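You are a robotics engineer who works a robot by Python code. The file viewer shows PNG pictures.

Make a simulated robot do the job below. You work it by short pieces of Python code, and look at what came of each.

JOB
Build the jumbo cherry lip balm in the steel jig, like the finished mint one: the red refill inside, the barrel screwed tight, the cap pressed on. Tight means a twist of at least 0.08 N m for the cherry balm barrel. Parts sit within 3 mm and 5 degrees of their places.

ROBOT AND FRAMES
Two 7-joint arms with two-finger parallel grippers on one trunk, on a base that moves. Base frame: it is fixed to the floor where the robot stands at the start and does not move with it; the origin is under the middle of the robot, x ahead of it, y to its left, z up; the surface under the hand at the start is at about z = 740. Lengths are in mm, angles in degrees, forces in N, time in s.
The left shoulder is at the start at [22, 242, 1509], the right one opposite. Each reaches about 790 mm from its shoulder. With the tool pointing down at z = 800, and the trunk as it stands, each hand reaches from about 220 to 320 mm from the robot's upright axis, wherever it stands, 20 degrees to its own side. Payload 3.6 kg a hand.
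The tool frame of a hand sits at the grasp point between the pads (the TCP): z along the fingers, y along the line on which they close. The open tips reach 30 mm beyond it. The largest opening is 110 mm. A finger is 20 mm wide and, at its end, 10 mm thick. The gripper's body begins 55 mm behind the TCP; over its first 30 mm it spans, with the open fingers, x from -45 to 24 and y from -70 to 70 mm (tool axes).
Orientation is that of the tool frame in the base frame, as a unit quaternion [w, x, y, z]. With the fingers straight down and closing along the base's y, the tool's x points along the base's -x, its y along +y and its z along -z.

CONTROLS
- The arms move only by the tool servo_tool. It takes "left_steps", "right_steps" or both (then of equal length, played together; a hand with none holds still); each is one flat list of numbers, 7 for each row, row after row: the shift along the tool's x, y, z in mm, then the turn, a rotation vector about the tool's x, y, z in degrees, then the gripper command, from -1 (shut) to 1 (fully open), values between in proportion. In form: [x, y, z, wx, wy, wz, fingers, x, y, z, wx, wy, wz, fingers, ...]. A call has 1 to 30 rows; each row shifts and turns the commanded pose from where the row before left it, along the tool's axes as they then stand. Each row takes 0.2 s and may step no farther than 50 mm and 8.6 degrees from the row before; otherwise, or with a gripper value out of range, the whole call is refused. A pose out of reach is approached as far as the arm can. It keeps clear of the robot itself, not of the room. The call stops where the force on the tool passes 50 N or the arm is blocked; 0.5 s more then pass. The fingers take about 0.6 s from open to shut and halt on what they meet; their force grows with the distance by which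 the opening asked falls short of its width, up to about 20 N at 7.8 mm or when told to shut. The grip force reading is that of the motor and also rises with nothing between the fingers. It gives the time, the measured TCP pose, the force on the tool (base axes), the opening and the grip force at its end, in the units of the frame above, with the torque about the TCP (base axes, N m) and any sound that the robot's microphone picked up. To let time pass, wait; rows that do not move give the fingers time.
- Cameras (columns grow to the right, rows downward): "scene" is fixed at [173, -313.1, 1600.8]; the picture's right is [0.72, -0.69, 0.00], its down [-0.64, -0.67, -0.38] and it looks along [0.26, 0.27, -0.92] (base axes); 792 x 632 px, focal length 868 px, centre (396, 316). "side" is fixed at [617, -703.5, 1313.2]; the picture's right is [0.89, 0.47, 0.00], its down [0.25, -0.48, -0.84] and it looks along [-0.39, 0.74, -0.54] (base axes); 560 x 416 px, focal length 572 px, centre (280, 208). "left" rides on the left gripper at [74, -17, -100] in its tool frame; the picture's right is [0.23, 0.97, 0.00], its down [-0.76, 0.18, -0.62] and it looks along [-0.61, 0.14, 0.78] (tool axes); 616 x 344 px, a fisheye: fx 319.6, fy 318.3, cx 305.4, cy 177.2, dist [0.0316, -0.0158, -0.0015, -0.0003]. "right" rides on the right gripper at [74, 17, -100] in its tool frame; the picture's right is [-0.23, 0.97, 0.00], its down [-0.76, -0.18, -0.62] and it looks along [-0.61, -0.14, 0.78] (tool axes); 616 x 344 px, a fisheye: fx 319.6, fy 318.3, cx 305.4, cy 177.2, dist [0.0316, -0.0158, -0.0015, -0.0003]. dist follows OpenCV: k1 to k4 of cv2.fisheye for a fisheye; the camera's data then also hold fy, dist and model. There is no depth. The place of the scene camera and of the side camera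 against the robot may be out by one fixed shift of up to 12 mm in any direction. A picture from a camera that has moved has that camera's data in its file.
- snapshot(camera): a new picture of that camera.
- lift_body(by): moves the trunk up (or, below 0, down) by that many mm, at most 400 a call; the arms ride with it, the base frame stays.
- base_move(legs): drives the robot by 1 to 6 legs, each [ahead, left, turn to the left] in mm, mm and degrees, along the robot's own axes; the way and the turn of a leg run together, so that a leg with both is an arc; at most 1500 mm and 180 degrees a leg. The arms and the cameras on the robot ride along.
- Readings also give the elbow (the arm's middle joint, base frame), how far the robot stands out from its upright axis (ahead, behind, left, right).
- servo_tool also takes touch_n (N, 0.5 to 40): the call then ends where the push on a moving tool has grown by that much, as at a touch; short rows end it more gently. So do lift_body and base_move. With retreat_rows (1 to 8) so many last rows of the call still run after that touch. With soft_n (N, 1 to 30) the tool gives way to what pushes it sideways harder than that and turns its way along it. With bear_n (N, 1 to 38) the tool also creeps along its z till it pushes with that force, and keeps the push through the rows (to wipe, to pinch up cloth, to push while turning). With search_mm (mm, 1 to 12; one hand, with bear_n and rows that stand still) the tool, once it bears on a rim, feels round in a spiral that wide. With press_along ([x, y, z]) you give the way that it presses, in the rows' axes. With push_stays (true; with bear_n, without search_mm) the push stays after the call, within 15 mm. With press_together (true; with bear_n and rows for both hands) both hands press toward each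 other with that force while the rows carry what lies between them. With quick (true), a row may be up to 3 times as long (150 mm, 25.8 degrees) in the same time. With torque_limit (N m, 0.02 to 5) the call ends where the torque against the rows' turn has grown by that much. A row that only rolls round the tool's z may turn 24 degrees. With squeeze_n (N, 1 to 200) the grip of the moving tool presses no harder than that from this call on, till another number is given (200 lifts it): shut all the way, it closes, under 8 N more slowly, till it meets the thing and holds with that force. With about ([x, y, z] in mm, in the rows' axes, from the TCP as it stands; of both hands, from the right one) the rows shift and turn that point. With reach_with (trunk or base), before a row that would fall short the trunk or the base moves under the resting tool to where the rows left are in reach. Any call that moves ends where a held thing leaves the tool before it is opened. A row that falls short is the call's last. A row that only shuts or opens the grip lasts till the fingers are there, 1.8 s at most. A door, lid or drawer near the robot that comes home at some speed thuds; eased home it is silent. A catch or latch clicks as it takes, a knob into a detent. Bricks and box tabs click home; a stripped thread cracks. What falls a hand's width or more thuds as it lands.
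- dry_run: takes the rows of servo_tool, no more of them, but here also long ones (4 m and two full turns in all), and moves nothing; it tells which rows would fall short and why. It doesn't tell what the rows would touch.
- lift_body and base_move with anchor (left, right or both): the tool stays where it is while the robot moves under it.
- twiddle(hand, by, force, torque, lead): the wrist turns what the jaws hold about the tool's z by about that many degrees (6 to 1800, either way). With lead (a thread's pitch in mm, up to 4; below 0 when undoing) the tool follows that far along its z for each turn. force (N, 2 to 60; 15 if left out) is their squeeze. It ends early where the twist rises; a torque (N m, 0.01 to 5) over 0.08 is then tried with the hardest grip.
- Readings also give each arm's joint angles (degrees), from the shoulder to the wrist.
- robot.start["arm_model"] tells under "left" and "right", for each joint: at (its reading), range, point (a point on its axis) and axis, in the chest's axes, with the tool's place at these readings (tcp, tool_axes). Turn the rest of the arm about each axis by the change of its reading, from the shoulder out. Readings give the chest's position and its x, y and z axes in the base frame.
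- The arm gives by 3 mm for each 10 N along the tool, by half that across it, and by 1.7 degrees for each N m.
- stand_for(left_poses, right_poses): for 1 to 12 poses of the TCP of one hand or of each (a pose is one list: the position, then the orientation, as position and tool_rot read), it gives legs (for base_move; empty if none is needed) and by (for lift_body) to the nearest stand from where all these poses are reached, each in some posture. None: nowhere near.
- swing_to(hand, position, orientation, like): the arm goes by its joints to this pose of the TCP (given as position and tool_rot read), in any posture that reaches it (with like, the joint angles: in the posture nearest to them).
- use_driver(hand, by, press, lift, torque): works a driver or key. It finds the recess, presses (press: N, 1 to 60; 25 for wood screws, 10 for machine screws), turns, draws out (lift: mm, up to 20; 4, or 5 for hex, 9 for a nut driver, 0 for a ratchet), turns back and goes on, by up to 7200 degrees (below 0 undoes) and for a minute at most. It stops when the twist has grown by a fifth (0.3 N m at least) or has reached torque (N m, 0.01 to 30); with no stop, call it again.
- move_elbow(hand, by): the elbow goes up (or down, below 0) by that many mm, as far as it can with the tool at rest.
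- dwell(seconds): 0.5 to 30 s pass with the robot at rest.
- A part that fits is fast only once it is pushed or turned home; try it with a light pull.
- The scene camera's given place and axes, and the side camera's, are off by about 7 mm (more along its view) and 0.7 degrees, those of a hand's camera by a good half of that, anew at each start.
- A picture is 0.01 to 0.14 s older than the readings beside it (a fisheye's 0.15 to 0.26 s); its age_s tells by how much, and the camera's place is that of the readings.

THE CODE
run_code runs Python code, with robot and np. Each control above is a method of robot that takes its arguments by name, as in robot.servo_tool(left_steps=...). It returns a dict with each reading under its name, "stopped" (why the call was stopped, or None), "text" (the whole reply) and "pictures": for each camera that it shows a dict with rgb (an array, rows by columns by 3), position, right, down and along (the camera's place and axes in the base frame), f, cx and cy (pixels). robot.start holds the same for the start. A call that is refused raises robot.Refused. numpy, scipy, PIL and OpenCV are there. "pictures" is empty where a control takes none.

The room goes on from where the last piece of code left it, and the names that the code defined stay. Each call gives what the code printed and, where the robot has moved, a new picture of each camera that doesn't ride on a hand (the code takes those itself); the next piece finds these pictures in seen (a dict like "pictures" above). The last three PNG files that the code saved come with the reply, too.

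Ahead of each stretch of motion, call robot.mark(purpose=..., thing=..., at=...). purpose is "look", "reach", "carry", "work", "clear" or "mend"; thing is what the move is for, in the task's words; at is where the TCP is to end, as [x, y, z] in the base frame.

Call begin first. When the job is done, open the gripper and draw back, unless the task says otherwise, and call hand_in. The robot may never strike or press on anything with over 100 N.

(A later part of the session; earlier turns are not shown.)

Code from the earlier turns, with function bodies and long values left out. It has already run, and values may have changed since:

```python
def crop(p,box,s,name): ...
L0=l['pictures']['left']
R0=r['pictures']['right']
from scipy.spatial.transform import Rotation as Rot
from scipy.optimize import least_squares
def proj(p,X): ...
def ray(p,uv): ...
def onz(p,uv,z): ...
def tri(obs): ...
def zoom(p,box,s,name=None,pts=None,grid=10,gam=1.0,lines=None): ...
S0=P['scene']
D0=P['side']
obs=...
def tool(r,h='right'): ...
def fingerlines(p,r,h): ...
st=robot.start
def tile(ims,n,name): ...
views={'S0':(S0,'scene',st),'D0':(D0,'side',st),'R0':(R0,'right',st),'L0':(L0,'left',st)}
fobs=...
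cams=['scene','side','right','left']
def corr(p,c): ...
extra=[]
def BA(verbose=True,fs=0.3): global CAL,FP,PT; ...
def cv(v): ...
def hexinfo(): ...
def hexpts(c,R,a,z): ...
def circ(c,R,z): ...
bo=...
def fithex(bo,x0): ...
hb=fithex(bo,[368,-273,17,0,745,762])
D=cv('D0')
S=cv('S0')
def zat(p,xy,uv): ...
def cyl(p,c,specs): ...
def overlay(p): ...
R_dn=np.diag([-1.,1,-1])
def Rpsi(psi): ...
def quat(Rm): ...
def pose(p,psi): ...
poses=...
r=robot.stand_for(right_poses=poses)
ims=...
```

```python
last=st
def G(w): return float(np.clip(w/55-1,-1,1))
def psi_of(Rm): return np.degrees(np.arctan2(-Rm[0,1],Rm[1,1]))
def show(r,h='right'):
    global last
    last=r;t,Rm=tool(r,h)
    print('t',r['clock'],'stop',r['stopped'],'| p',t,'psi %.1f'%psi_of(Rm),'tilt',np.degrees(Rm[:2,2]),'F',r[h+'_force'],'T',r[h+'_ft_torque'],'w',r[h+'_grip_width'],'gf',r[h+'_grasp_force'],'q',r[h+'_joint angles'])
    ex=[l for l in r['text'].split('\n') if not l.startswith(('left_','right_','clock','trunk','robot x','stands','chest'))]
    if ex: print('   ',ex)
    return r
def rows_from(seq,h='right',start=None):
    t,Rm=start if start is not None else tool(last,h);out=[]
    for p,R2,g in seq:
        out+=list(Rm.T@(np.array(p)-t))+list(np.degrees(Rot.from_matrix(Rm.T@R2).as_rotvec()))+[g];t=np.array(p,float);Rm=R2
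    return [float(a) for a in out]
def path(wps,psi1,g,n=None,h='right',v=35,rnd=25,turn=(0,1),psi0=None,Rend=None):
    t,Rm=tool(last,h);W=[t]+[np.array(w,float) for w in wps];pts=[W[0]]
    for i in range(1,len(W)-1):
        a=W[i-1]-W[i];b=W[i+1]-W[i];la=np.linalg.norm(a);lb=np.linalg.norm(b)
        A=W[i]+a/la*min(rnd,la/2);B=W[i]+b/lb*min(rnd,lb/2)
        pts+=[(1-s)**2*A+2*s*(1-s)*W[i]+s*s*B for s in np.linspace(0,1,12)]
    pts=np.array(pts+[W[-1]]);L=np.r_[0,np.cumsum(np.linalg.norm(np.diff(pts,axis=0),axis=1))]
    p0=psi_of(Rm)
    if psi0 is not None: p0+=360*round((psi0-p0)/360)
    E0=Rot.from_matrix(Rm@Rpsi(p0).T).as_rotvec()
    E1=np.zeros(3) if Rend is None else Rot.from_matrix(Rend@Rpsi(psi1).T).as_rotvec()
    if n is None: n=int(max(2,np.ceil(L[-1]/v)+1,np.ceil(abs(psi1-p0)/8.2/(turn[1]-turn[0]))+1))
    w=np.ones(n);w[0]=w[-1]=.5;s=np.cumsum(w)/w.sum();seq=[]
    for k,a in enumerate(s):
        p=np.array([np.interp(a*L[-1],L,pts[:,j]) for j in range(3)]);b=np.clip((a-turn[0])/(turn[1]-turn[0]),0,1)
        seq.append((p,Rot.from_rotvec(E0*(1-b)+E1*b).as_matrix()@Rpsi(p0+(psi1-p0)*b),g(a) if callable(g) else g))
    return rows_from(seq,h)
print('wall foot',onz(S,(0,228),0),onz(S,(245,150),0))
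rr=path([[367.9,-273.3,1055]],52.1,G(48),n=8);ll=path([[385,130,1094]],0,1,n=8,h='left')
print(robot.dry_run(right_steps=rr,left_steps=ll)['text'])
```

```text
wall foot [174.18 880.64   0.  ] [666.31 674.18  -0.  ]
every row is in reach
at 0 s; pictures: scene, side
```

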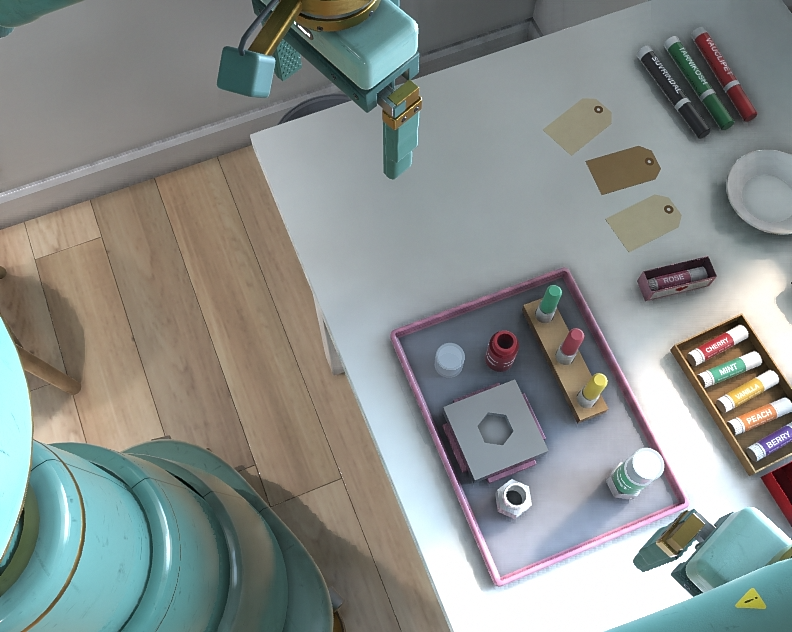

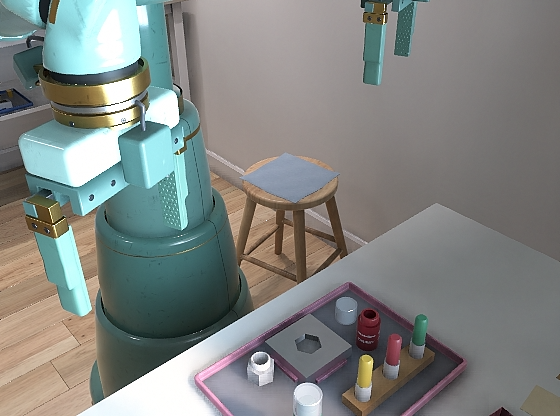

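```python
def snap(tag,cs=('right','scene','side')):
    for c in cs:
        r=robot.snapshot(camera=c);views[{'right':'R','scene':'S','side':'D','left':'L'}[c]+tag]=(r['pictures'][c],c,last)
robot.mark(purpose='reach',thing='white hex base of the cherry balm',at=[367.9,-273.3,820])
show(robot.servo_tool(right_steps=rr,left_steps=ll));show(last,'left')
snap('1')
if last['stopped'] is None:
    show(robot.lift_body(by=-235));show(last,'left');print(last['chest position'],last['chest axes'],last['robot x, y, heading'])
    snap('2',('right','scene','side','left'))
zoom(cv('R1'),(0,0,616,344),2,'a.png',lines=overlay(cv('R1')),grid=50)
zoom(cv('R2'),(0,0,616,344),2,'b.png',lines=overlay(cv('R2'))+fingerlines(cv('R2'),last,'right'),grid=50)
```

```text
t 2.1 stop None | p [ 367.3 -274.2 1055. ] psi 52.1 tilt [-0.05  0.1 ] F [-0.1, -0.3, 0.0] T [-0.01, 0.01, -0.01] w 47.9 gf 0.1 q [5.8, 9.6, -3.1, 98.7, 143.1, 130.2, 85.4]
    ["left joints allow a turn about the tool's z of: [260.0, -40.0]", "right joints allow a turn about the tool's z of: [60.0, -270.0]"]
t 2.1 stop None | p [ 385.4  131.9 1095.4] psi -0.1 tilt [0. 0.] F [-0.4, 0.6, 0.7] T [-0.04, 0.01, 0.02] w 110.0 gf 0.1 q [14.9, 2.1, -22.4, 97.3, 63.5, -142.2, 79.6]
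    ["left joints allow a turn about the tool's z of: [260.0, -40.0]", "right joints allow a turn about the tool's z of: [60.0, -270.0]"]
t 5.5 stop None | p [ 367.3 -273.3  822. ] psi 52.0 tilt [0.16 0.2 ] F [0.6, -0.6, 0.5] T [0.01, -0.03, 0.01] w 47.9 gf 0.1 q [5.3, 10.5, -3.1, 104.8, 142.6, 132.1, 85.5]
t 5.5 stop None | p [385.8 131.3 860.1] psi -0.1 tilt [0. 0.] F [-0.6, -0.1, 1.2] T [0.01, -0.02, -0.01] w 110.0 gf 0.1 q [14.6, 2.0, -22.3, 103.4, 64.6, -145.9, 82.5]
[29.3, -0.2, 1275.0] [[0.9968, 0.0, -0.0805], [0.0, 1.0, 0.0], [0.0805, 0.0, 0.9968]] [-3.1, -2.8, 0.2]
at 6 s; pictures: scene, side, a.png, b.png
```

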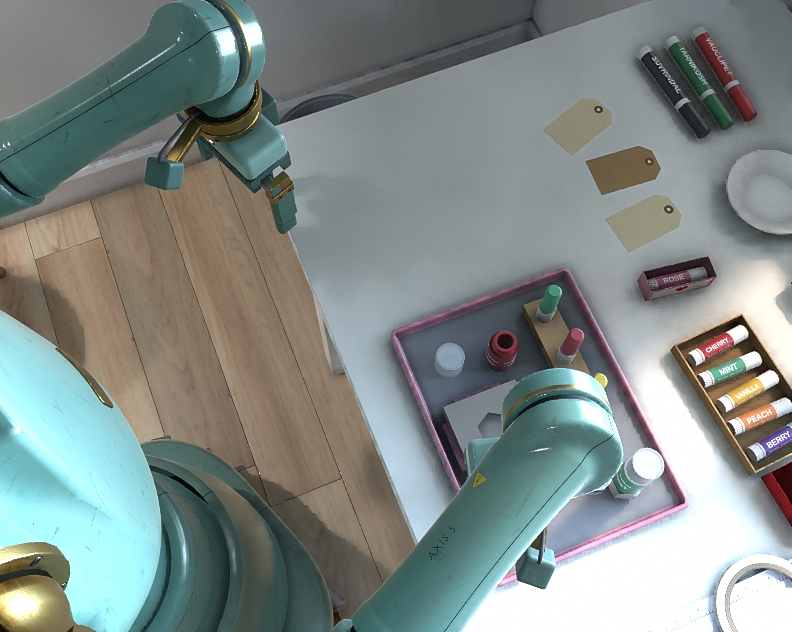

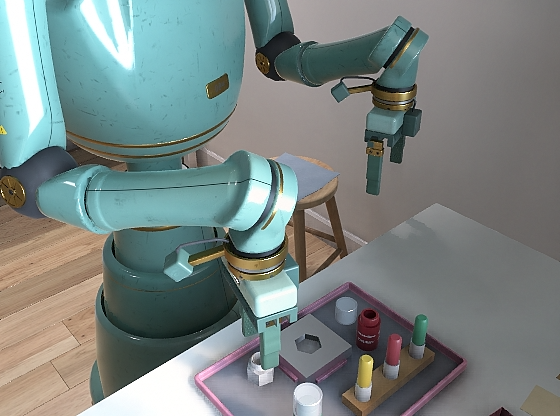

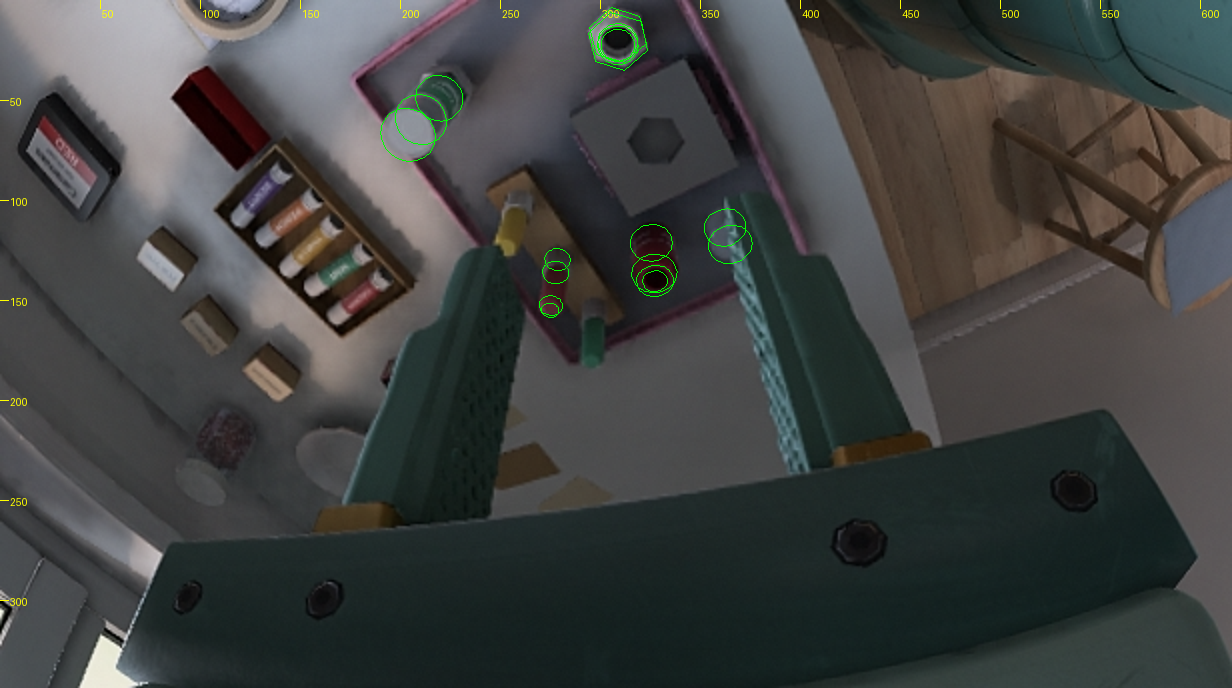

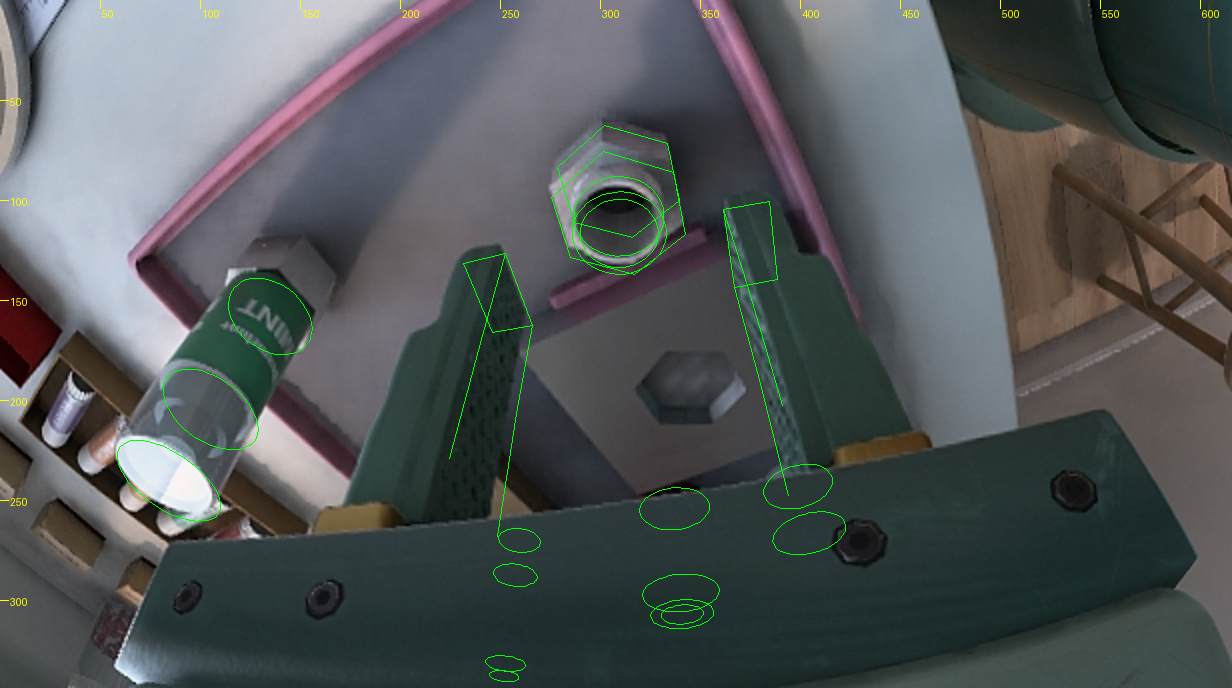

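```python
zoom(views['R2'][0],(230,50,400,225),7,'a.png',gam=.8)
zoom(views['R1'][0],(235,0,385,190),7,'b.png',gam=.7)
tile([zoom(cv('D2'),(235,320,305,395),10,lines=fingerlines(cv('D2'),last,'right')),zoom(cv('D2'),(350,135,420,210),10,lines=fingerlines(cv('D2'),last,'left'))]+[zoom(cv(v),tuple(int(a) for a in np.r_[proj(cv(v),[367,-274,1025])[0]-35,proj(cv(v),[367,-274,1025])[0]+35]),10,lines=fingerlines(cv(v),views[v][2],'right')) for v in('D1','S1')],2,'c.png')
```

```text
at 6 s; pictures: a.png, b.png, c.png
```

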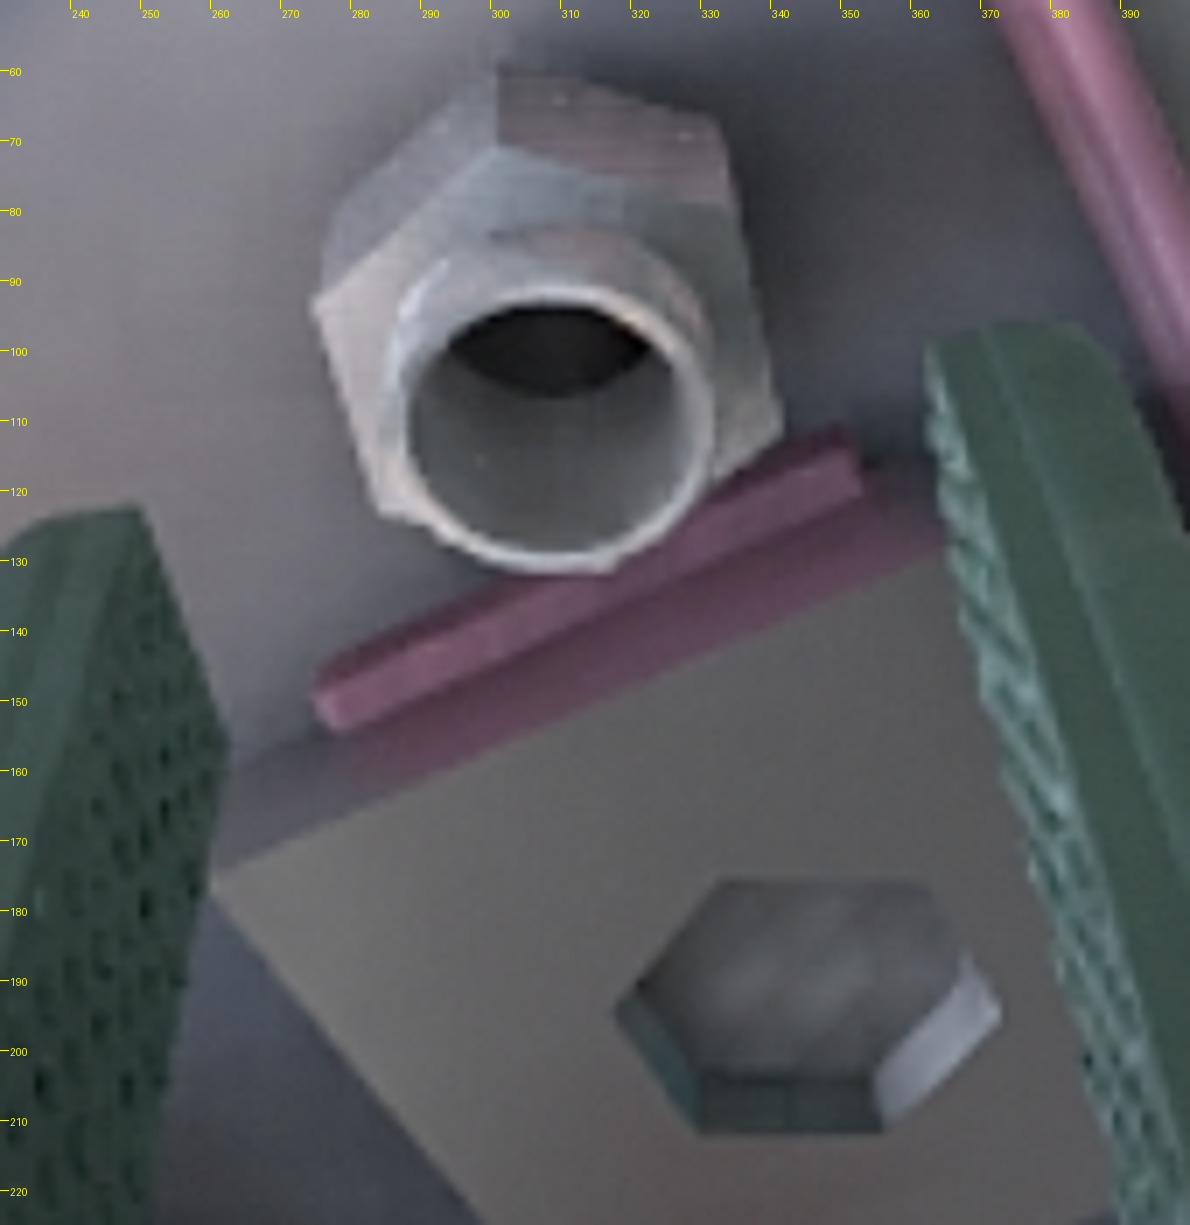

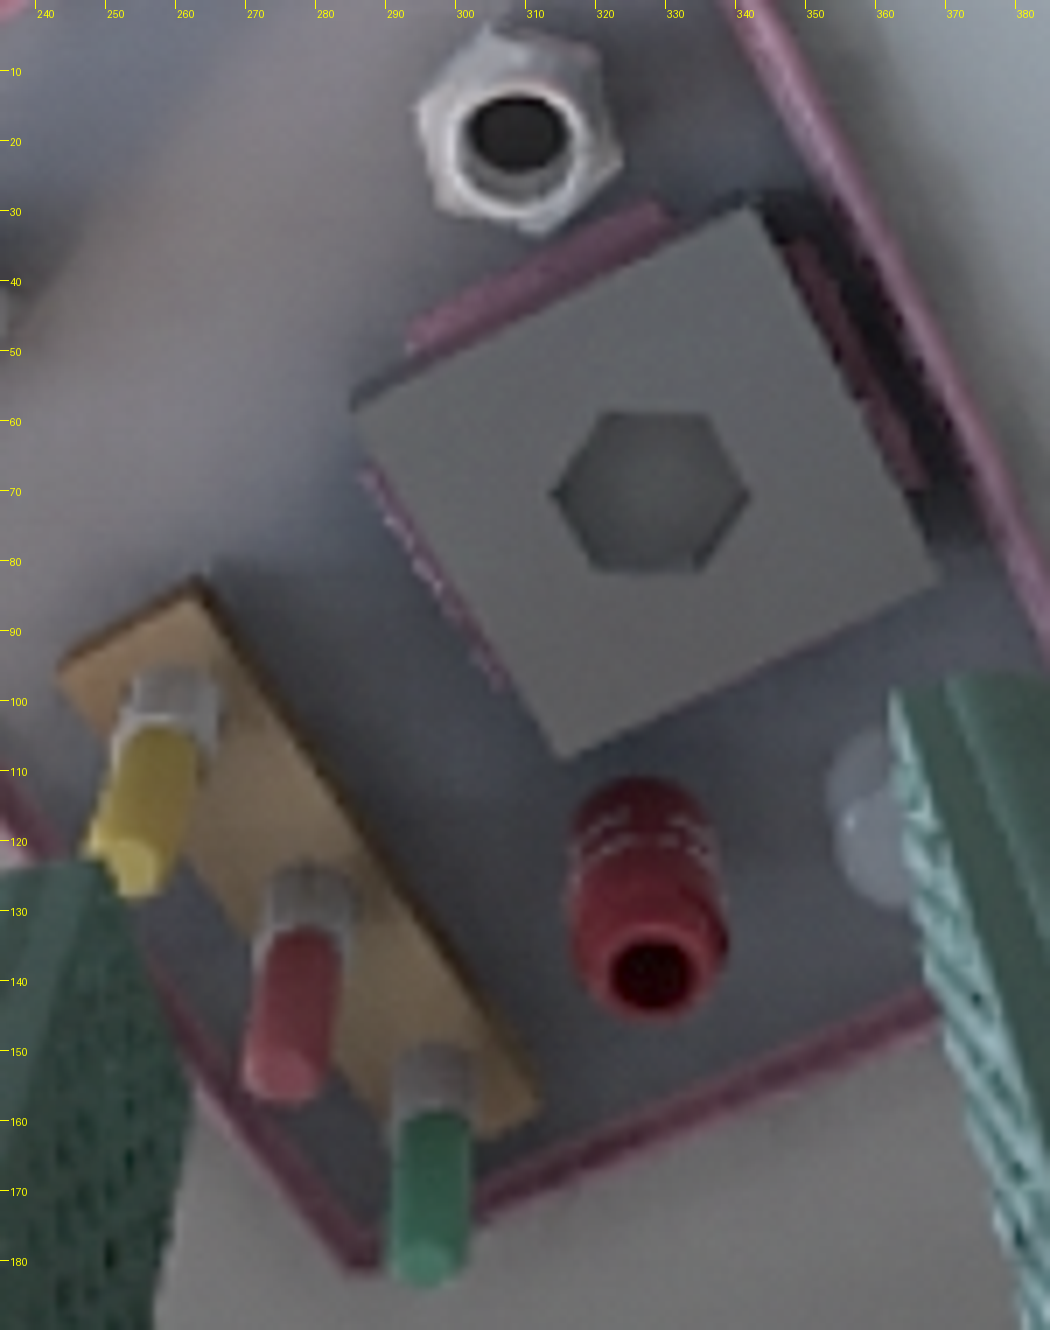

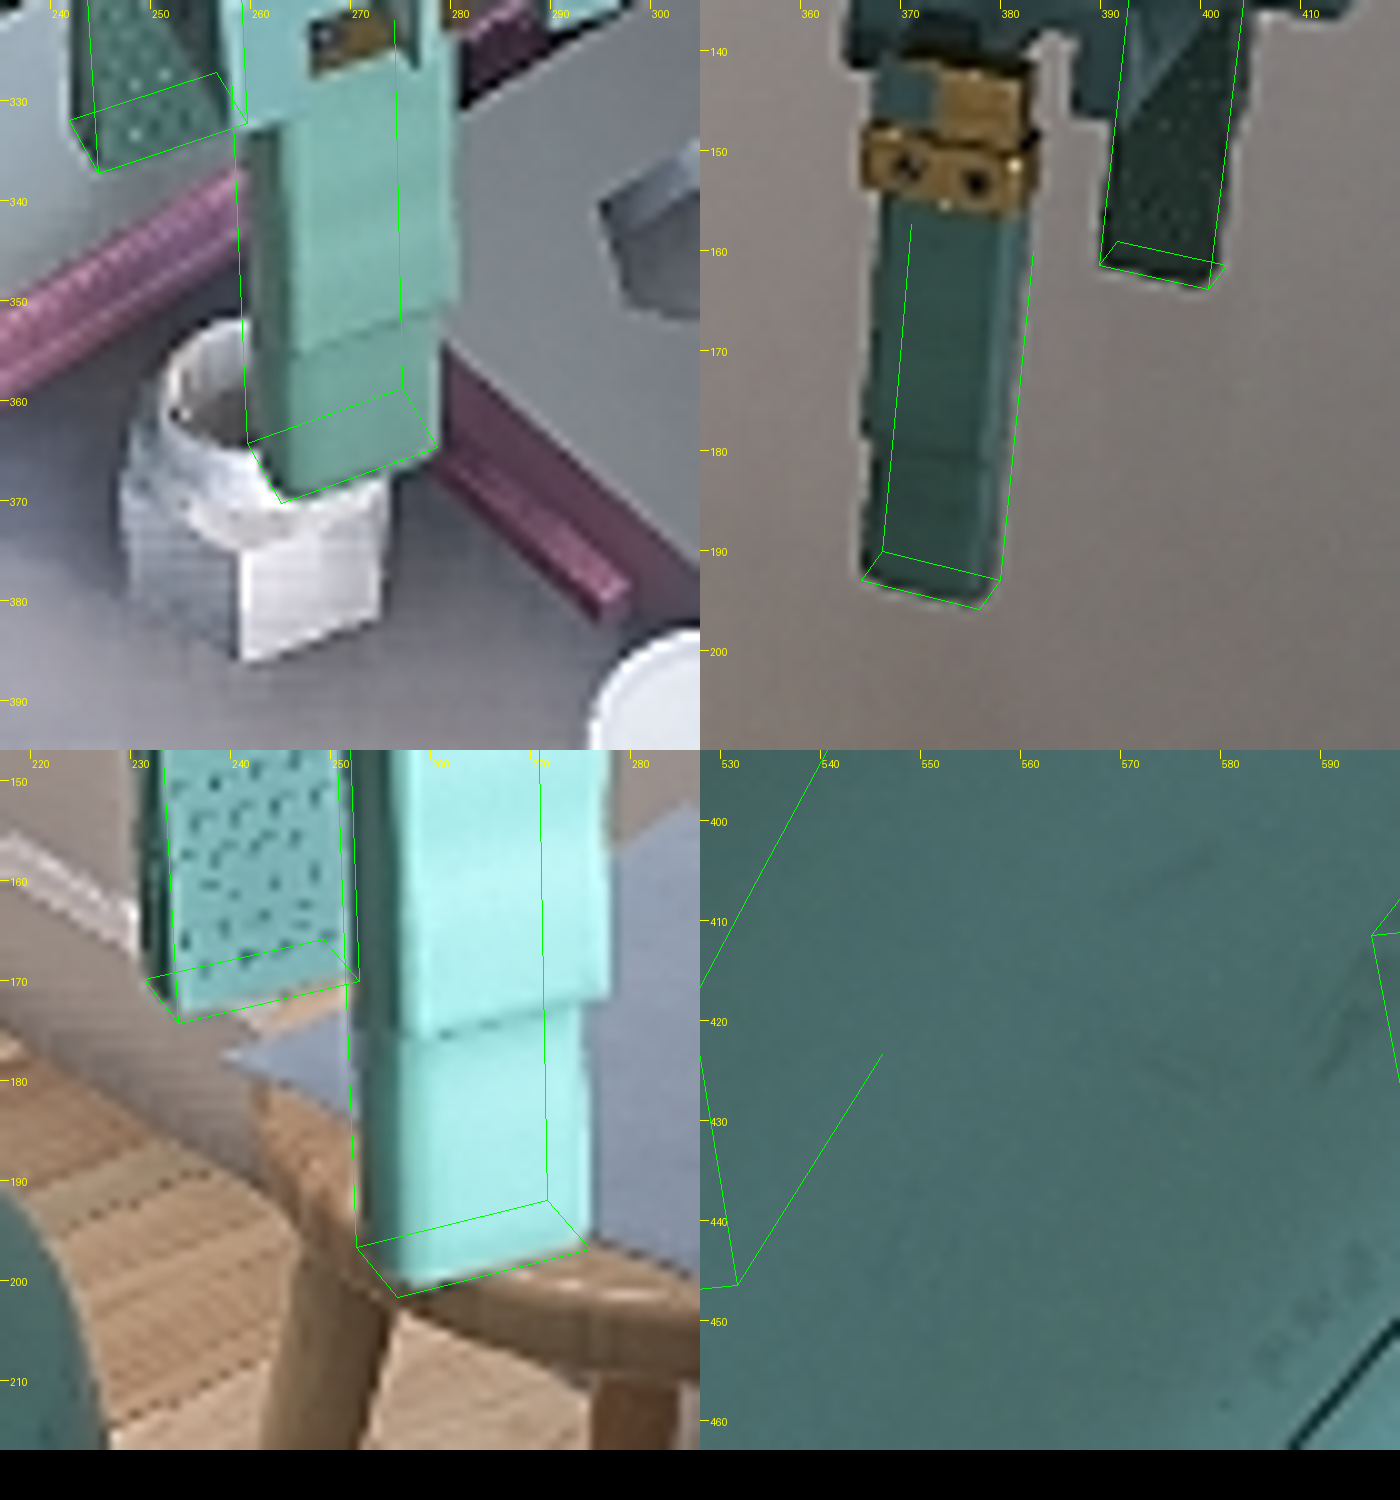

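```python
for v in ('R0','R1','R2','L0','L2'):
    p,c,rd=views[v];t,Rm=tool(rd,c);print(v,Rm.T@(p['position']-t),(Rm.T@p['right']).round(4).tolist(),(Rm.T@p['along']).round(4).tolist())
r=robot.snapshot(camera='right');print(r['text'],r.keys(),r['pictures']['right']['position'],views['R2'][0]['position'])
def add(v,d):
    for k,uv in d.items(): obs.setdefault(k,{})[v]=uv
add('R2',{'JC':(259.3,175.8),'H2':(317.5,194.2),'H1':(329.8,212.1),'H0':(356.3,212),'H5':(373.2,194.2),'H3':(332.8,175.3),'H4':(361.5,175.3),'neck':(308.8,112)})
add('R1',{'JC':(285,58.5),'JD':(342,29.2),'JA':(369.7,82.3),'JB':(315.7,108.8),'H2':(313.3,70.5),'H1':(320,81.8),'H0':(334.7,81.8),'H5':(342.5,70.3),'H4':(335.7,58.6),'H3':(320.8,58.4),'neck':(309,21.3),'barrel':(328,139.4),'red':(275,153.5),'grn':(296,180.3),'yel':(253.3,123.5),'rk1':(262.5,85.5),'rk2':(242.5,97)})
fobs+=[('R2','right',1,-1,(249.5,122.3)),('R2','right',-1,-1,(263,156)),('R2','right',1,1,(362,98.7)),('D2','right',1,1,(245,337)),('D1','right',1,1,(235,173.3)),('D2','left',1,1,(389.7,161.5)),('D2','left',-1,1,(401,163.8))]
BA();hexinfo()
```

```text
R0 [  73.3   15.9 -100.8] [-0.227, 0.9739, -0.0011] [-0.6068, -0.1406, 0.7823]
R1 [  75.01   16.24 -100.34] [-0.2275, 0.9737, 0.0016] [-0.6068, -0.1429, 0.7819]
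R2 [ 74.9   15.96 -99.14] [-0.2274, 0.9738, 0.0008] [-0.6039, -0.1417, 0.7843]
L0 [  72.87  -16.75 -100.  ] [0.2299, 0.9731, 0.0] [-0.6065, 0.1433, 0.782]
L2 [ 75.26 -18.75 -99.5 ] [0.2275, 0.9737, -0.0002] [-0.6077, 0.1421, 0.7813]
taken dict_keys(['stopped', 'text', 'taken', 'pictures']) [ 308.3 -322.8  920.8] [ 308.3 -322.8  920.8]
cost 72.41287204490543 [-0.14  0.74 -0.18]
scene [ -4.83 -12.3   -4.96  -0.38   0.13  -0.3   -0.11]
side [ 8.33 -2.53  3.33  0.05 -0.27  0.59 -0.14]
right [ 0.41 -0.33  8.83 -0.15 -0.38 -0.56  0.15]
left [ 1.55 -0.6   1.65  0.02  0.12  0.51 -0.1 ]
JA [ 381.93 -161.66  759.64] [0.49 0.63 1.02]
JB [ 456.37 -191.25  759.65] [0.55 0.65 1.02]
JC [ 426.44 -265.48  759.66] [0.5  0.45 1.01]
JD [ 352.32 -236.04  759.67] [0.44 0.5  1.02]
H0 [ 410.98 -196.58  759.66] [0.46 0.59 1.02]
H1 [ 422.38 -211.02  759.66] [0.48 0.56 1.01]
H2 [ 415.46 -227.83  759.66] [0.47 0.52 1.02]
H3 [ 397.43 -230.71  759.69] [0.43 0.49 1.02]
H4 [ 386.19 -216.54  759.63] [0.42 0.52 1.02]
H5 [ 392.53 -199.5   759.64] [0.43 0.57 1.02]
neck [ 367.84 -274.06  773.24] [0.43 0.41 1.25]
barrel [ 466.88 -161.54  794.91] [0.54 0.7  1.21]
cap [ 423.53 -129.64  768.07] [0.55 0.77 1.32]
red [ 514.17 -209.13  818.73] [0.56 0.64 1.03]
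yel [ 495.6  -255.06  818.7 ] [0.53 0.57 1.03]
grn [ 532.43 -162.41  818.65] [0.6  0.75 1.04]
mint [ 462.6  -339.3   831.08] [0.54 0.47 1.1 ]
tablec [458.61 238.5  734.98] [1.38 2.84 3.33]
rk1 [ 473.86 -266.    756.34] [0.61 0.64 1.32]
rk2 [ 504.05 -277.92  756.66] [0.66 0.67 1.34]
[('cap', 'L0', [0.3, -1.1]), ('mint', 'L0', [-0.6, 1.1]), ('tablec', 'L0', [0.3, 1.5]), ('rk1', 'L0', [-1.2, -0.8]), ('fright1-1', 'R0', [-0.4, -4.8]), ('fright-1-1', 'R0', [-0.3, -2.4]), ('fright11', 'R0', [-0.4, -3.0]), ('fright-11', 'R0', [-0.2, -2.4]), ('fright1-1', 'R2', [1.1, 1.7]), ('fright-1-1', 'R2', [0.8, 3.7]), ('fright11', 'R2', [1.2, 3.1]), ('fleft11', 'D2', [1.0, -0.7])]
hex c [ 404.16 -213.7   759.66] R [18.42 18.41 18.09 18.3  18.19 18.36] ang [8.28 8.36 8.64 8.42 9.   9.33]
jig c [ 404.26 -213.61  759.65] [79.96 80.19 79.78 80.02] [68.27 68.23 68.15 68.36]
at 6 s; pictures: none, as the robot has not moved
```

```python
def nomcam(h):
    s=1 if h=='right' else -1
    al=np.array([-0.6063,-0.1421*s,0.7824]);al/=np.linalg.norm(al);ri=np.array([-0.2281*s,0.9736,0]);ri-=al*(ri@al);ri/=np.linalg.norm(ri)
    return np.array([74,17.*s,-100]),np.c_[ri,np.cross(al,ri),al]
def fused(tag,h):
    rd=[views[k][2] for k in views if k[1:]==tag][0];t,Rm=tool(rd,h);v=h[0].upper()+tag
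    if v not in views: return t,Rm,0.8
    p=views[v][0];c,M=nomcam(h);R2=Rot.from_matrix(np.c_[p['right'],p['down'],p['along']]@M.T)
    Ra=Rot.concatenate([R2,Rot.from_matrix(Rm)]).mean().as_matrix()
    return (t+p['position']-Ra@c)/2,Ra,0.55
def handcam(p,h,t,Rm):
    c,M=nomcam(h);q=dict(p);q['position']=t+Rm@c;q['right'],q['down'],q['along']=(Rm@M).T;return q
TP={}
def tp(tag,h='right'): return TP.get((tag,h)) or fused(tag,h)[:2]
def cv(v):
    p,c,_=views[v]
    if c in('left','right'): p=handcam(p,c,*tp(v[1:],c))
    return corr(p,CAL[c])
def BA(verbose=True,fs=0.3,only=None):
    global CAL,PT,FP,TP
    names=list(obs)
    keys=sorted({(v[1:],views[v][1]) for k in names for v in obs[k] if v[0] in 'RL'}|{(f[0][1:],f[1]) for f in fobs})
    F0={k:fused(*k) for k in keys};n0=31+6*len(keys)
    X0=np.array([tri([(cv(v),uv) for v,uv in obs[k].items()])[0] for k in names])
    def unpack(x): return {c:x[7*i:7*i+7] for i,c in enumerate(cams)},x[28:31],dict(zip(keys,x[31:n0].reshape(-1,6))),dict(zip(names,x[n0:].reshape(-1,3)))
    def poses(E): return {k:(F0[k][0]+E[k][:3],Rot.from_rotvec(np.radians(E[k][3:])).as_matrix()@F0[k][1]) for k in keys}
    used={v for k in names for v in obs[k]}|{f[0] for f in fobs}
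    def res(x,lab=None):
        C,F,E,X=unpack(x);T=poses(E);r=[]
        V={v:corr(handcam(p,c,*T[(v[1:],c)]) if v[0] in 'RL' else p,C[c]) for v,(p,c,_) in views.items() if v in used}
        for k in names:
            for v,uv in obs[k].items():
                e=(proj(V[v],X[k])[0]-uv);r+=list(e/(1.0 if k=='tablec' or views[v][1]=='left' else .4))
                if lab is not None: lab.append((k,v,e))
        for v,h,sx,sy,uv in fobs:
            rd=views[v][2];t,Rm=T[(v[1:],h)]
            e=proj(V[v],t+Rm@[sx*(10+F[0]),sy*(rd[h+'_grip_width']/2+F[1]),30+F[2]])[0]-uv;r+=list(e/.7)
            if lab is not None: lab.append((f'f{h}{sx}{sy}',v,e))
        for c in cams: r+=list(C[c]/(np.array([7,7,9,.6,.6,.6,fs]) if c in('scene','side') else np.array([2.5,2.5,5,.35,.35,.35,fs])))
        r+=list(F/np.array([.7,1.,.7]))
        for k in keys: r+=list(E[k]/np.r_[[F0[k][2]]*3,[.08]*3])
        zs=np.array([X[k][2] for k in names if k[0] in 'JH']);r+=list((zs-zs.mean())/.2)
        zs=np.array([X[k][2] for k in('red','yel','grn')]);r+=list((zs-zs.mean())/.3)
        for f in extra: r+=list(np.atleast_1d(f(X,T)))
        return np.array(r)
    s=least_squares(res,np.r_[np.concatenate([CAL[c] for c in cams]),np.zeros(n0-28),X0.ravel()],loss='soft_l1',f_scale=2)
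    CAL,FP,E,PT=unpack(s.x);TP=poses(E);lab=[];res(s.x,lab)
    SD=unpack(np.sqrt(np.diag(np.linalg.inv(s.jac.T@s.jac))))[3]
    print('cost',s.cost,FP)
    for c in cams:print(c,CAL[c])
    for k in keys:print(k,TP[k][0],E[k])
    for k in (only or names):print(k,PT[k],SD[k])
    print([(a,b,e.round(1).tolist()) for a,b,e in lab if np.abs(e).max()>1.0])
BA(only=['neck','barrel','cap','red','mint','tablec']);hexinfo()
bo2=bo+[('R2',1,(301,70.8)),('R2',0,(301,58.7)),('R2',1,(274,93.5)),('R2',1,(284,123.3)),('R2',1,(342,111.3)),('R2',1,(334.7,79.7)),('R2',0,(332.5,67)),('R1',1,(324,23)),('R1',1,(297.5,30)),('R1',1,(294,16)),('R1',1,(312.3,33.5))]
hb=fithex(bo2,[368,-273,17,0,745,762])
print('pocket floor',zat(cv('R2'),PT['H1'],(329.5,203)),zat(cv('R2'),PT['H0'],(354.5,203)))
```

```text
cost 35.42790397353525 [-0.36  0.87 -0.09]
scene [ -4.48 -11.85  -5.5   -0.31   0.15  -0.19  -0.06]
side [ 7.23 -1.8   2.7   0.12 -0.17  0.57  0.08]
right [-0.41 -0.66  8.57 -0.22 -0.43 -0.2   0.05]
left [ 1.96  0.17  2.21 -0.06  0.03  0.41 -0.12]
('0', 'left') [ 411.9    -1.37 1094.1 ] [-0.37 -0.03 -0.01  0.01  0.   -0.02]
('0', 'right') [ 343.36 -430.16 1055.25] [-0.11 -0.06 -0.15  0.01  0.01  0.05]
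('1', 'right') [ 367.76 -274.86 1055.39] [ 0.44 -0.02  0.21 -0.01 -0.04 -0.07]
('2', 'left') [385.21 130.4  859.83] [-0.   -0.03 -0.05 -0.   -0.    0.  ]
('2', 'right') [ 367.4  -273.96  821.46] [ 0.02  0.07 -0.04  0.01  0.01  0.  ]
neck [ 368.08 -273.89  774.01] [0.53 0.52 1.22]
barrel [ 467.27 -161.93  796.  ] [0.59 0.73 1.18]
cap [ 423.96 -129.92  769.23] [0.6  0.8  1.27]
red [ 514.34 -209.64  819.76] [0.62 0.68 1.07]
mint [ 462.57 -339.54  831.61] [0.6  0.56 1.1 ]
tablec [459.42 237.3  736.98] [1.45 2.89 3.3 ]
[('tablec', 'L0', [0.4, 1.9]), ('rk1', 'L0', [-1.1, -0.9])]
hex c [ 404.56 -213.78  760.83] R [18.42 18.38 18.08 18.3  18.16 18.35] ang [8.01 8.1  8.31 8.16 8.71 9.  ]
jig c [ 404.55 -213.69  760.8 ] [79.89 80.09 79.77 79.9 ] [68.06 68.05 67.93 68.14]
[ 367.62 -274.23   18.1    -7.61  744.29  764.36] [-0.42  0.08 -0.07  0.07  0.   -0.32  0.99 -0.95  0.13 -0.79 -0.24  0.15 -0.06 -0.1  -0.41 -0.79  0.17 -0.04  0.03  1.07 -0.31  0.58 -0.24 -0.18  0.28 -0.08
 -0.22 -1.33 -0.98 -0.36 -0.17 -0.51  0.44  0.18  0.08  0.22 -0.2   0.27  0.49  0.6  -0.02  0.15 -0.08  0.42  0.45 -0.77  0.15 -1.03  0.35 -0.16]
pocket floor (np.float64(752.2254295978702), array([-0.44,  0.03])) (np.float64(751.889107787468), array([ 0.52, -0.08]))
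at 6 s; pictures: none, as the robot has not moved
```

```python
_tool=tool
cmd=[np.array(TP[('2','right')][0]),TP[('2','right')][1]]   # my own track of the commanded pose
def path(wps,psi1,g,n=None,v=35,rnd=25,turn=(0,1),psi0=None,Rend=None):
    t,Rm=cmd;W=[t]+[np.array(w,float) for w in wps];pts=[W[0]]
    for i in range(1,len(W)-1):
        a=W[i-1]-W[i];b=W[i+1]-W[i];la=np.linalg.norm(a);lb=np.linalg.norm(b)
        A=W[i]+a/la*min(rnd,la/2);B=W[i]+b/lb*min(rnd,lb/2)
        pts+=[(1-s)**2*A+2*s*(1-s)*W[i]+s*s*B for s in np.linspace(0,1,12)]
    pts=np.array(pts+[W[-1]]);L=np.r_[0,np.cumsum(np.linalg.norm(np.diff(pts,axis=0),axis=1))]
    p0=psi_of(Rm)
    if psi0 is not None: p0+=360*round((psi0-p0)/360)
    E0=Rot.from_matrix(Rm@Rpsi(p0).T).as_rotvec()
    E1=np.zeros(3) if Rend is None else Rot.from_matrix(Rend@Rpsi(psi1).T).as_rotvec()
    if n is None: n=int(max(2,np.ceil(L[-1]/v)+1,np.ceil(abs(psi1-p0)/8.2/(turn[1]-turn[0]))+1))
    w=np.ones(n);w[0]=w[-1]=.5;s=np.cumsum(w)/w.sum();seq=[]
    for k,a in enumerate(s):
        p=np.array([np.interp(a*L[-1],L,pts[:,j]) for j in range(3)]);b=np.clip((a-turn[0])/(turn[1]-turn[0]),0,1)
        seq.append((p,Rot.from_rotvec(E0*(1-b)+E1*b).as_matrix()@Rpsi(p0+(psi1-p0)*b),g(a) if callable(g) else g))
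    return rows_from(seq,start=cmd)
def still(g,n=1): return [0,0,0,0,0,0,g]*n
def go(rows,**kw):
    r=show(robot.servo_tool(right_steps=rows,**kw));t,Rm=cmd
    for a in np.reshape(rows,(-1,7)): t=t+Rm@a[:3];Rm=Rm@Rot.from_rotvec(np.radians(a[3:6])).as_matrix()
    print('    aim',t,'read-aim',tool(r)[0]-t)
    if r['stopped'] or 'bear_n' in kw or 'soft_n' in kw: t,Rm=tool(r)
    cmd[:]=[t,Rm];return r
robot.mark(purpose='reach',thing='white hex base of the cherry balm',at=[367.8,-274.1,785.5])
go(path([[367.8,-274.1,785.5]],52.3,G(48),n=3)+still(G(48))+still(-1))
snap('3',('right','side'))
if 26<last['right_grip_width']<33 and not last['stopped']:
    robot.mark(purpose='carry',thing='white hex base to the steel jig',at=[404.6,-213.7,806])
    go(path([[367.8,-274.1,820],[404.6,-213.7,820],[404.6,-213.7,806]],68.1,-1,v=22,rnd=14))
    snap('4',('right','side'))
    tile([zoom(cv(v),(245,85,375,200),6,gam=.8) for v in('R3','R4')]+[zoom(cv('D3'),(230,335,295,392),12),zoom(cv('D4'),(275,305,340,362),12)],2,'a.png')
    print(fused('3','right')[0],fused('4','right')[0])
```

```text
t 7.2 stop None | p [ 366.4 -274.2  784.2] psi 52.5 tilt [-0.05  0.1 ] F [-0.5, -0.6, 0.1] T [0.04, -0.01, 0.01] w 30.5 gf 19.7 q [4.5, 5.7, 0.5, 98.3, 144.1, 121.7, 86.0]
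    ["right joints allow a turn about the tool's z of: [40.0, -280.0]"]
    aim [ 367.8 -274.1  785.5] read-aim [-1.4 -0.1 -1.3]
t 9.0 stop None | p [ 403.6 -213.2  803.7] psi 68.1 tilt [-0.06  0.09] F [-0.6, -0.8, 0.0] T [0.02, 0.06, -0.02] w 30.5 gf 20.1 q [12.5, 6.1, -11.4, 94.5, 143.3, 125.9, 79.6]
    ["right joints allow a turn about the tool's z of: [50.0, -270.0]"]
    aim [ 404.6 -213.7  806. ] read-aim [-1.   0.5 -2.3]
[ 366.52 -274.14  784.68] [ 402.66 -213.66  804.  ]
at 9 s; pictures: scene, side, a.png
```

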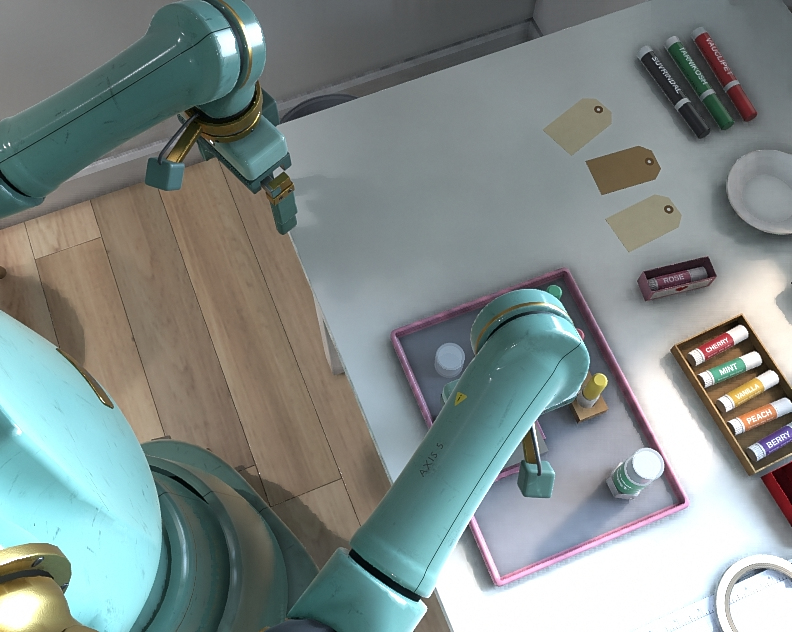

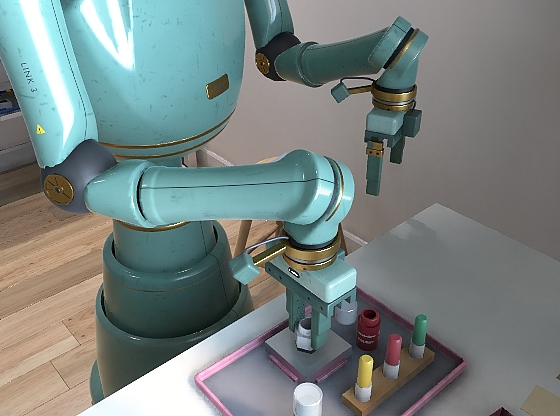

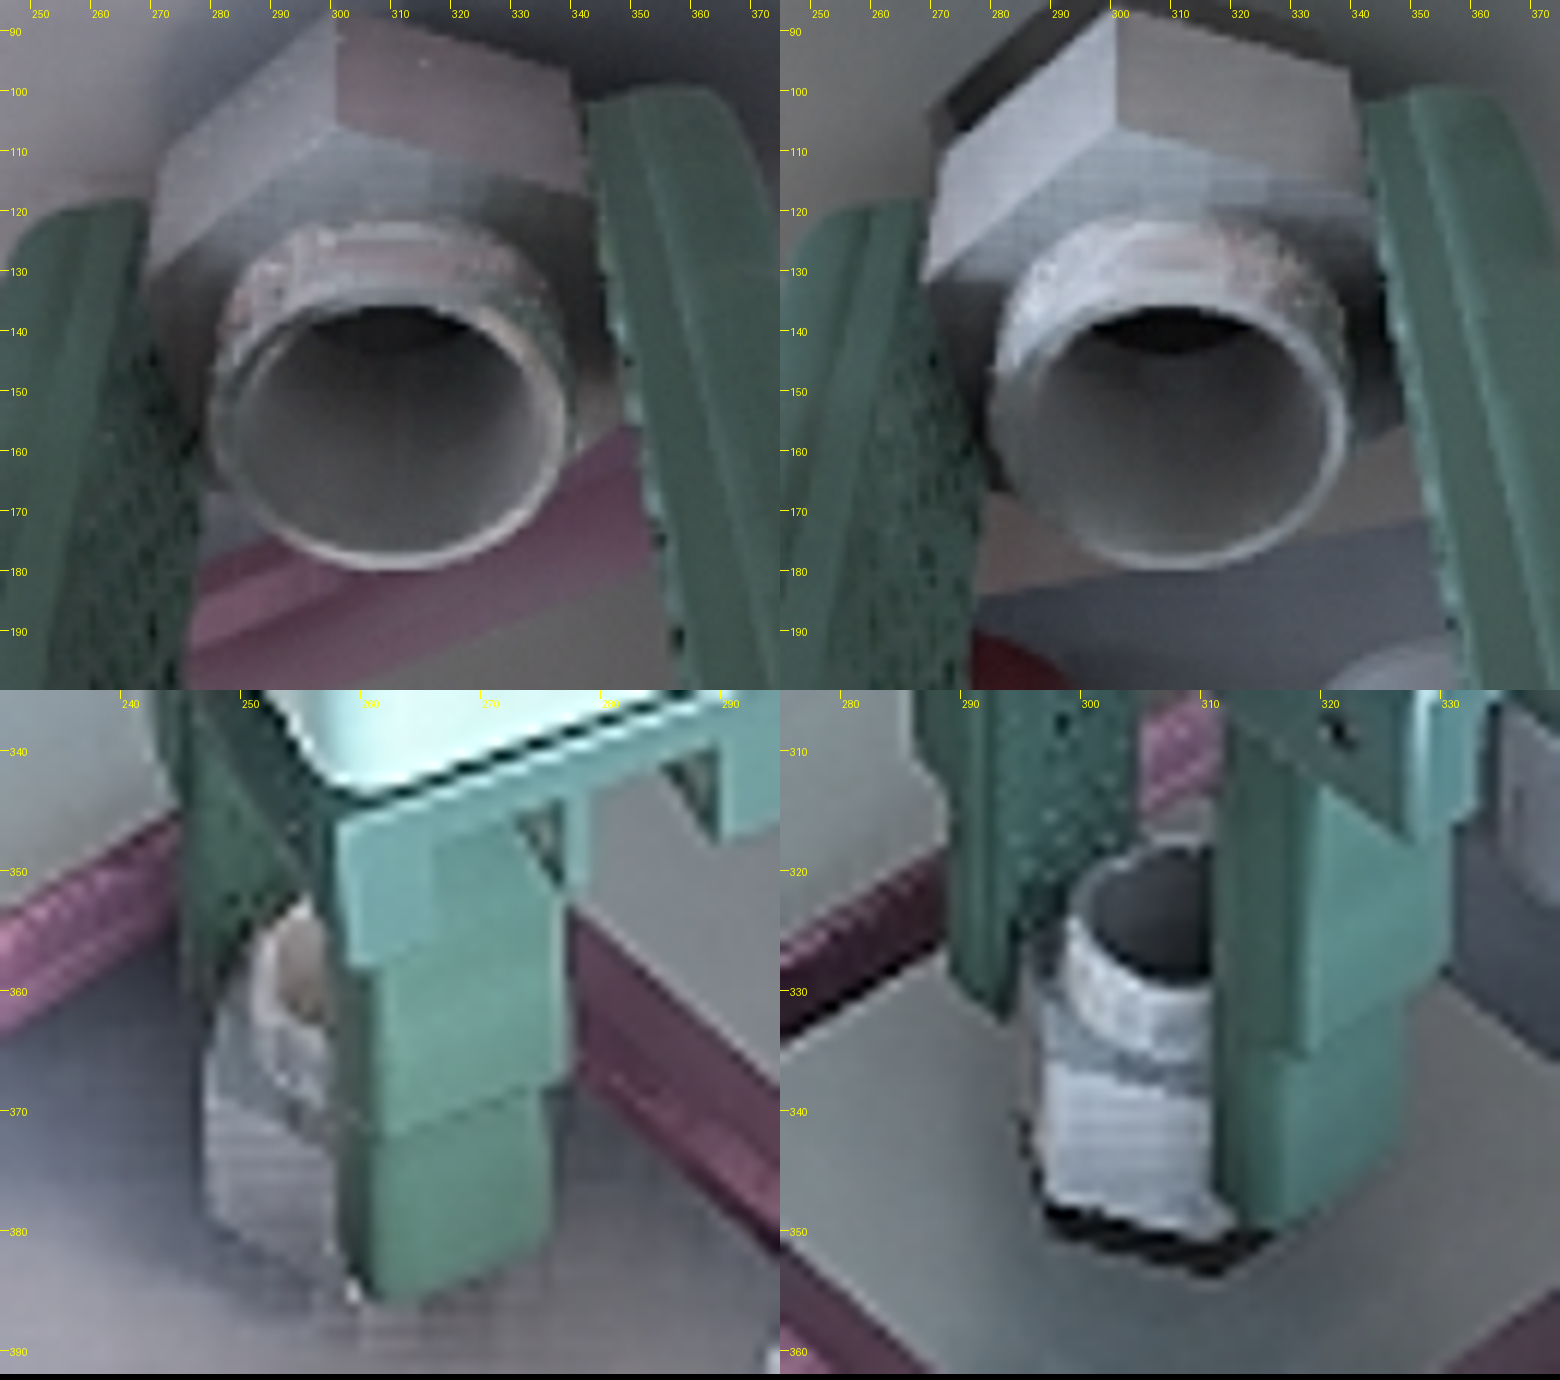

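```python
p=cv('R4')
zoom(p,(170,30,440,230),5,'a.png',pts=proj(p,[PT[k] for k in PT if k[0] in 'JH']),gam=.8)
def inhand_hex(v,ob):
    t,Rm=tp(v[1:]);p=cv(v)
    def res(x):
        r=[]
        for top,a,uv in ob:
            X=t+Rm@[x[0]+x[4]*np.cos(np.radians(a+x[3])),x[1]+x[4]*np.sin(np.radians(a+x[3])),x[2]-20*top];r+=list(proj(p,X)[0]-uv)
        return np.r_[r,(x[2]-40.4)/.3]
    s=least_squares(res,[0,0,40,0,18]);print(s.x,s.fun);return s.x
ih=inhand_hex('R4',[(1,0,(301,106)),(0,0,(301,85)),(0,60,(340,96.5)),(0,-60,(272.3,110.5)),(1,-60,(268.5,133))])
t,Rm=tp('4');print(t+Rm@ih[:3])
```

```text
[-1.52  0.13 40.38 -0.07 18.32] [-0.68 -0.9   0.3   0.75  0.17  0.3   0.53  0.34 -0.18 -0.35 -0.06]
[ 403.05 -212.11  763.62]
at 9 s; pictures: a.png
```

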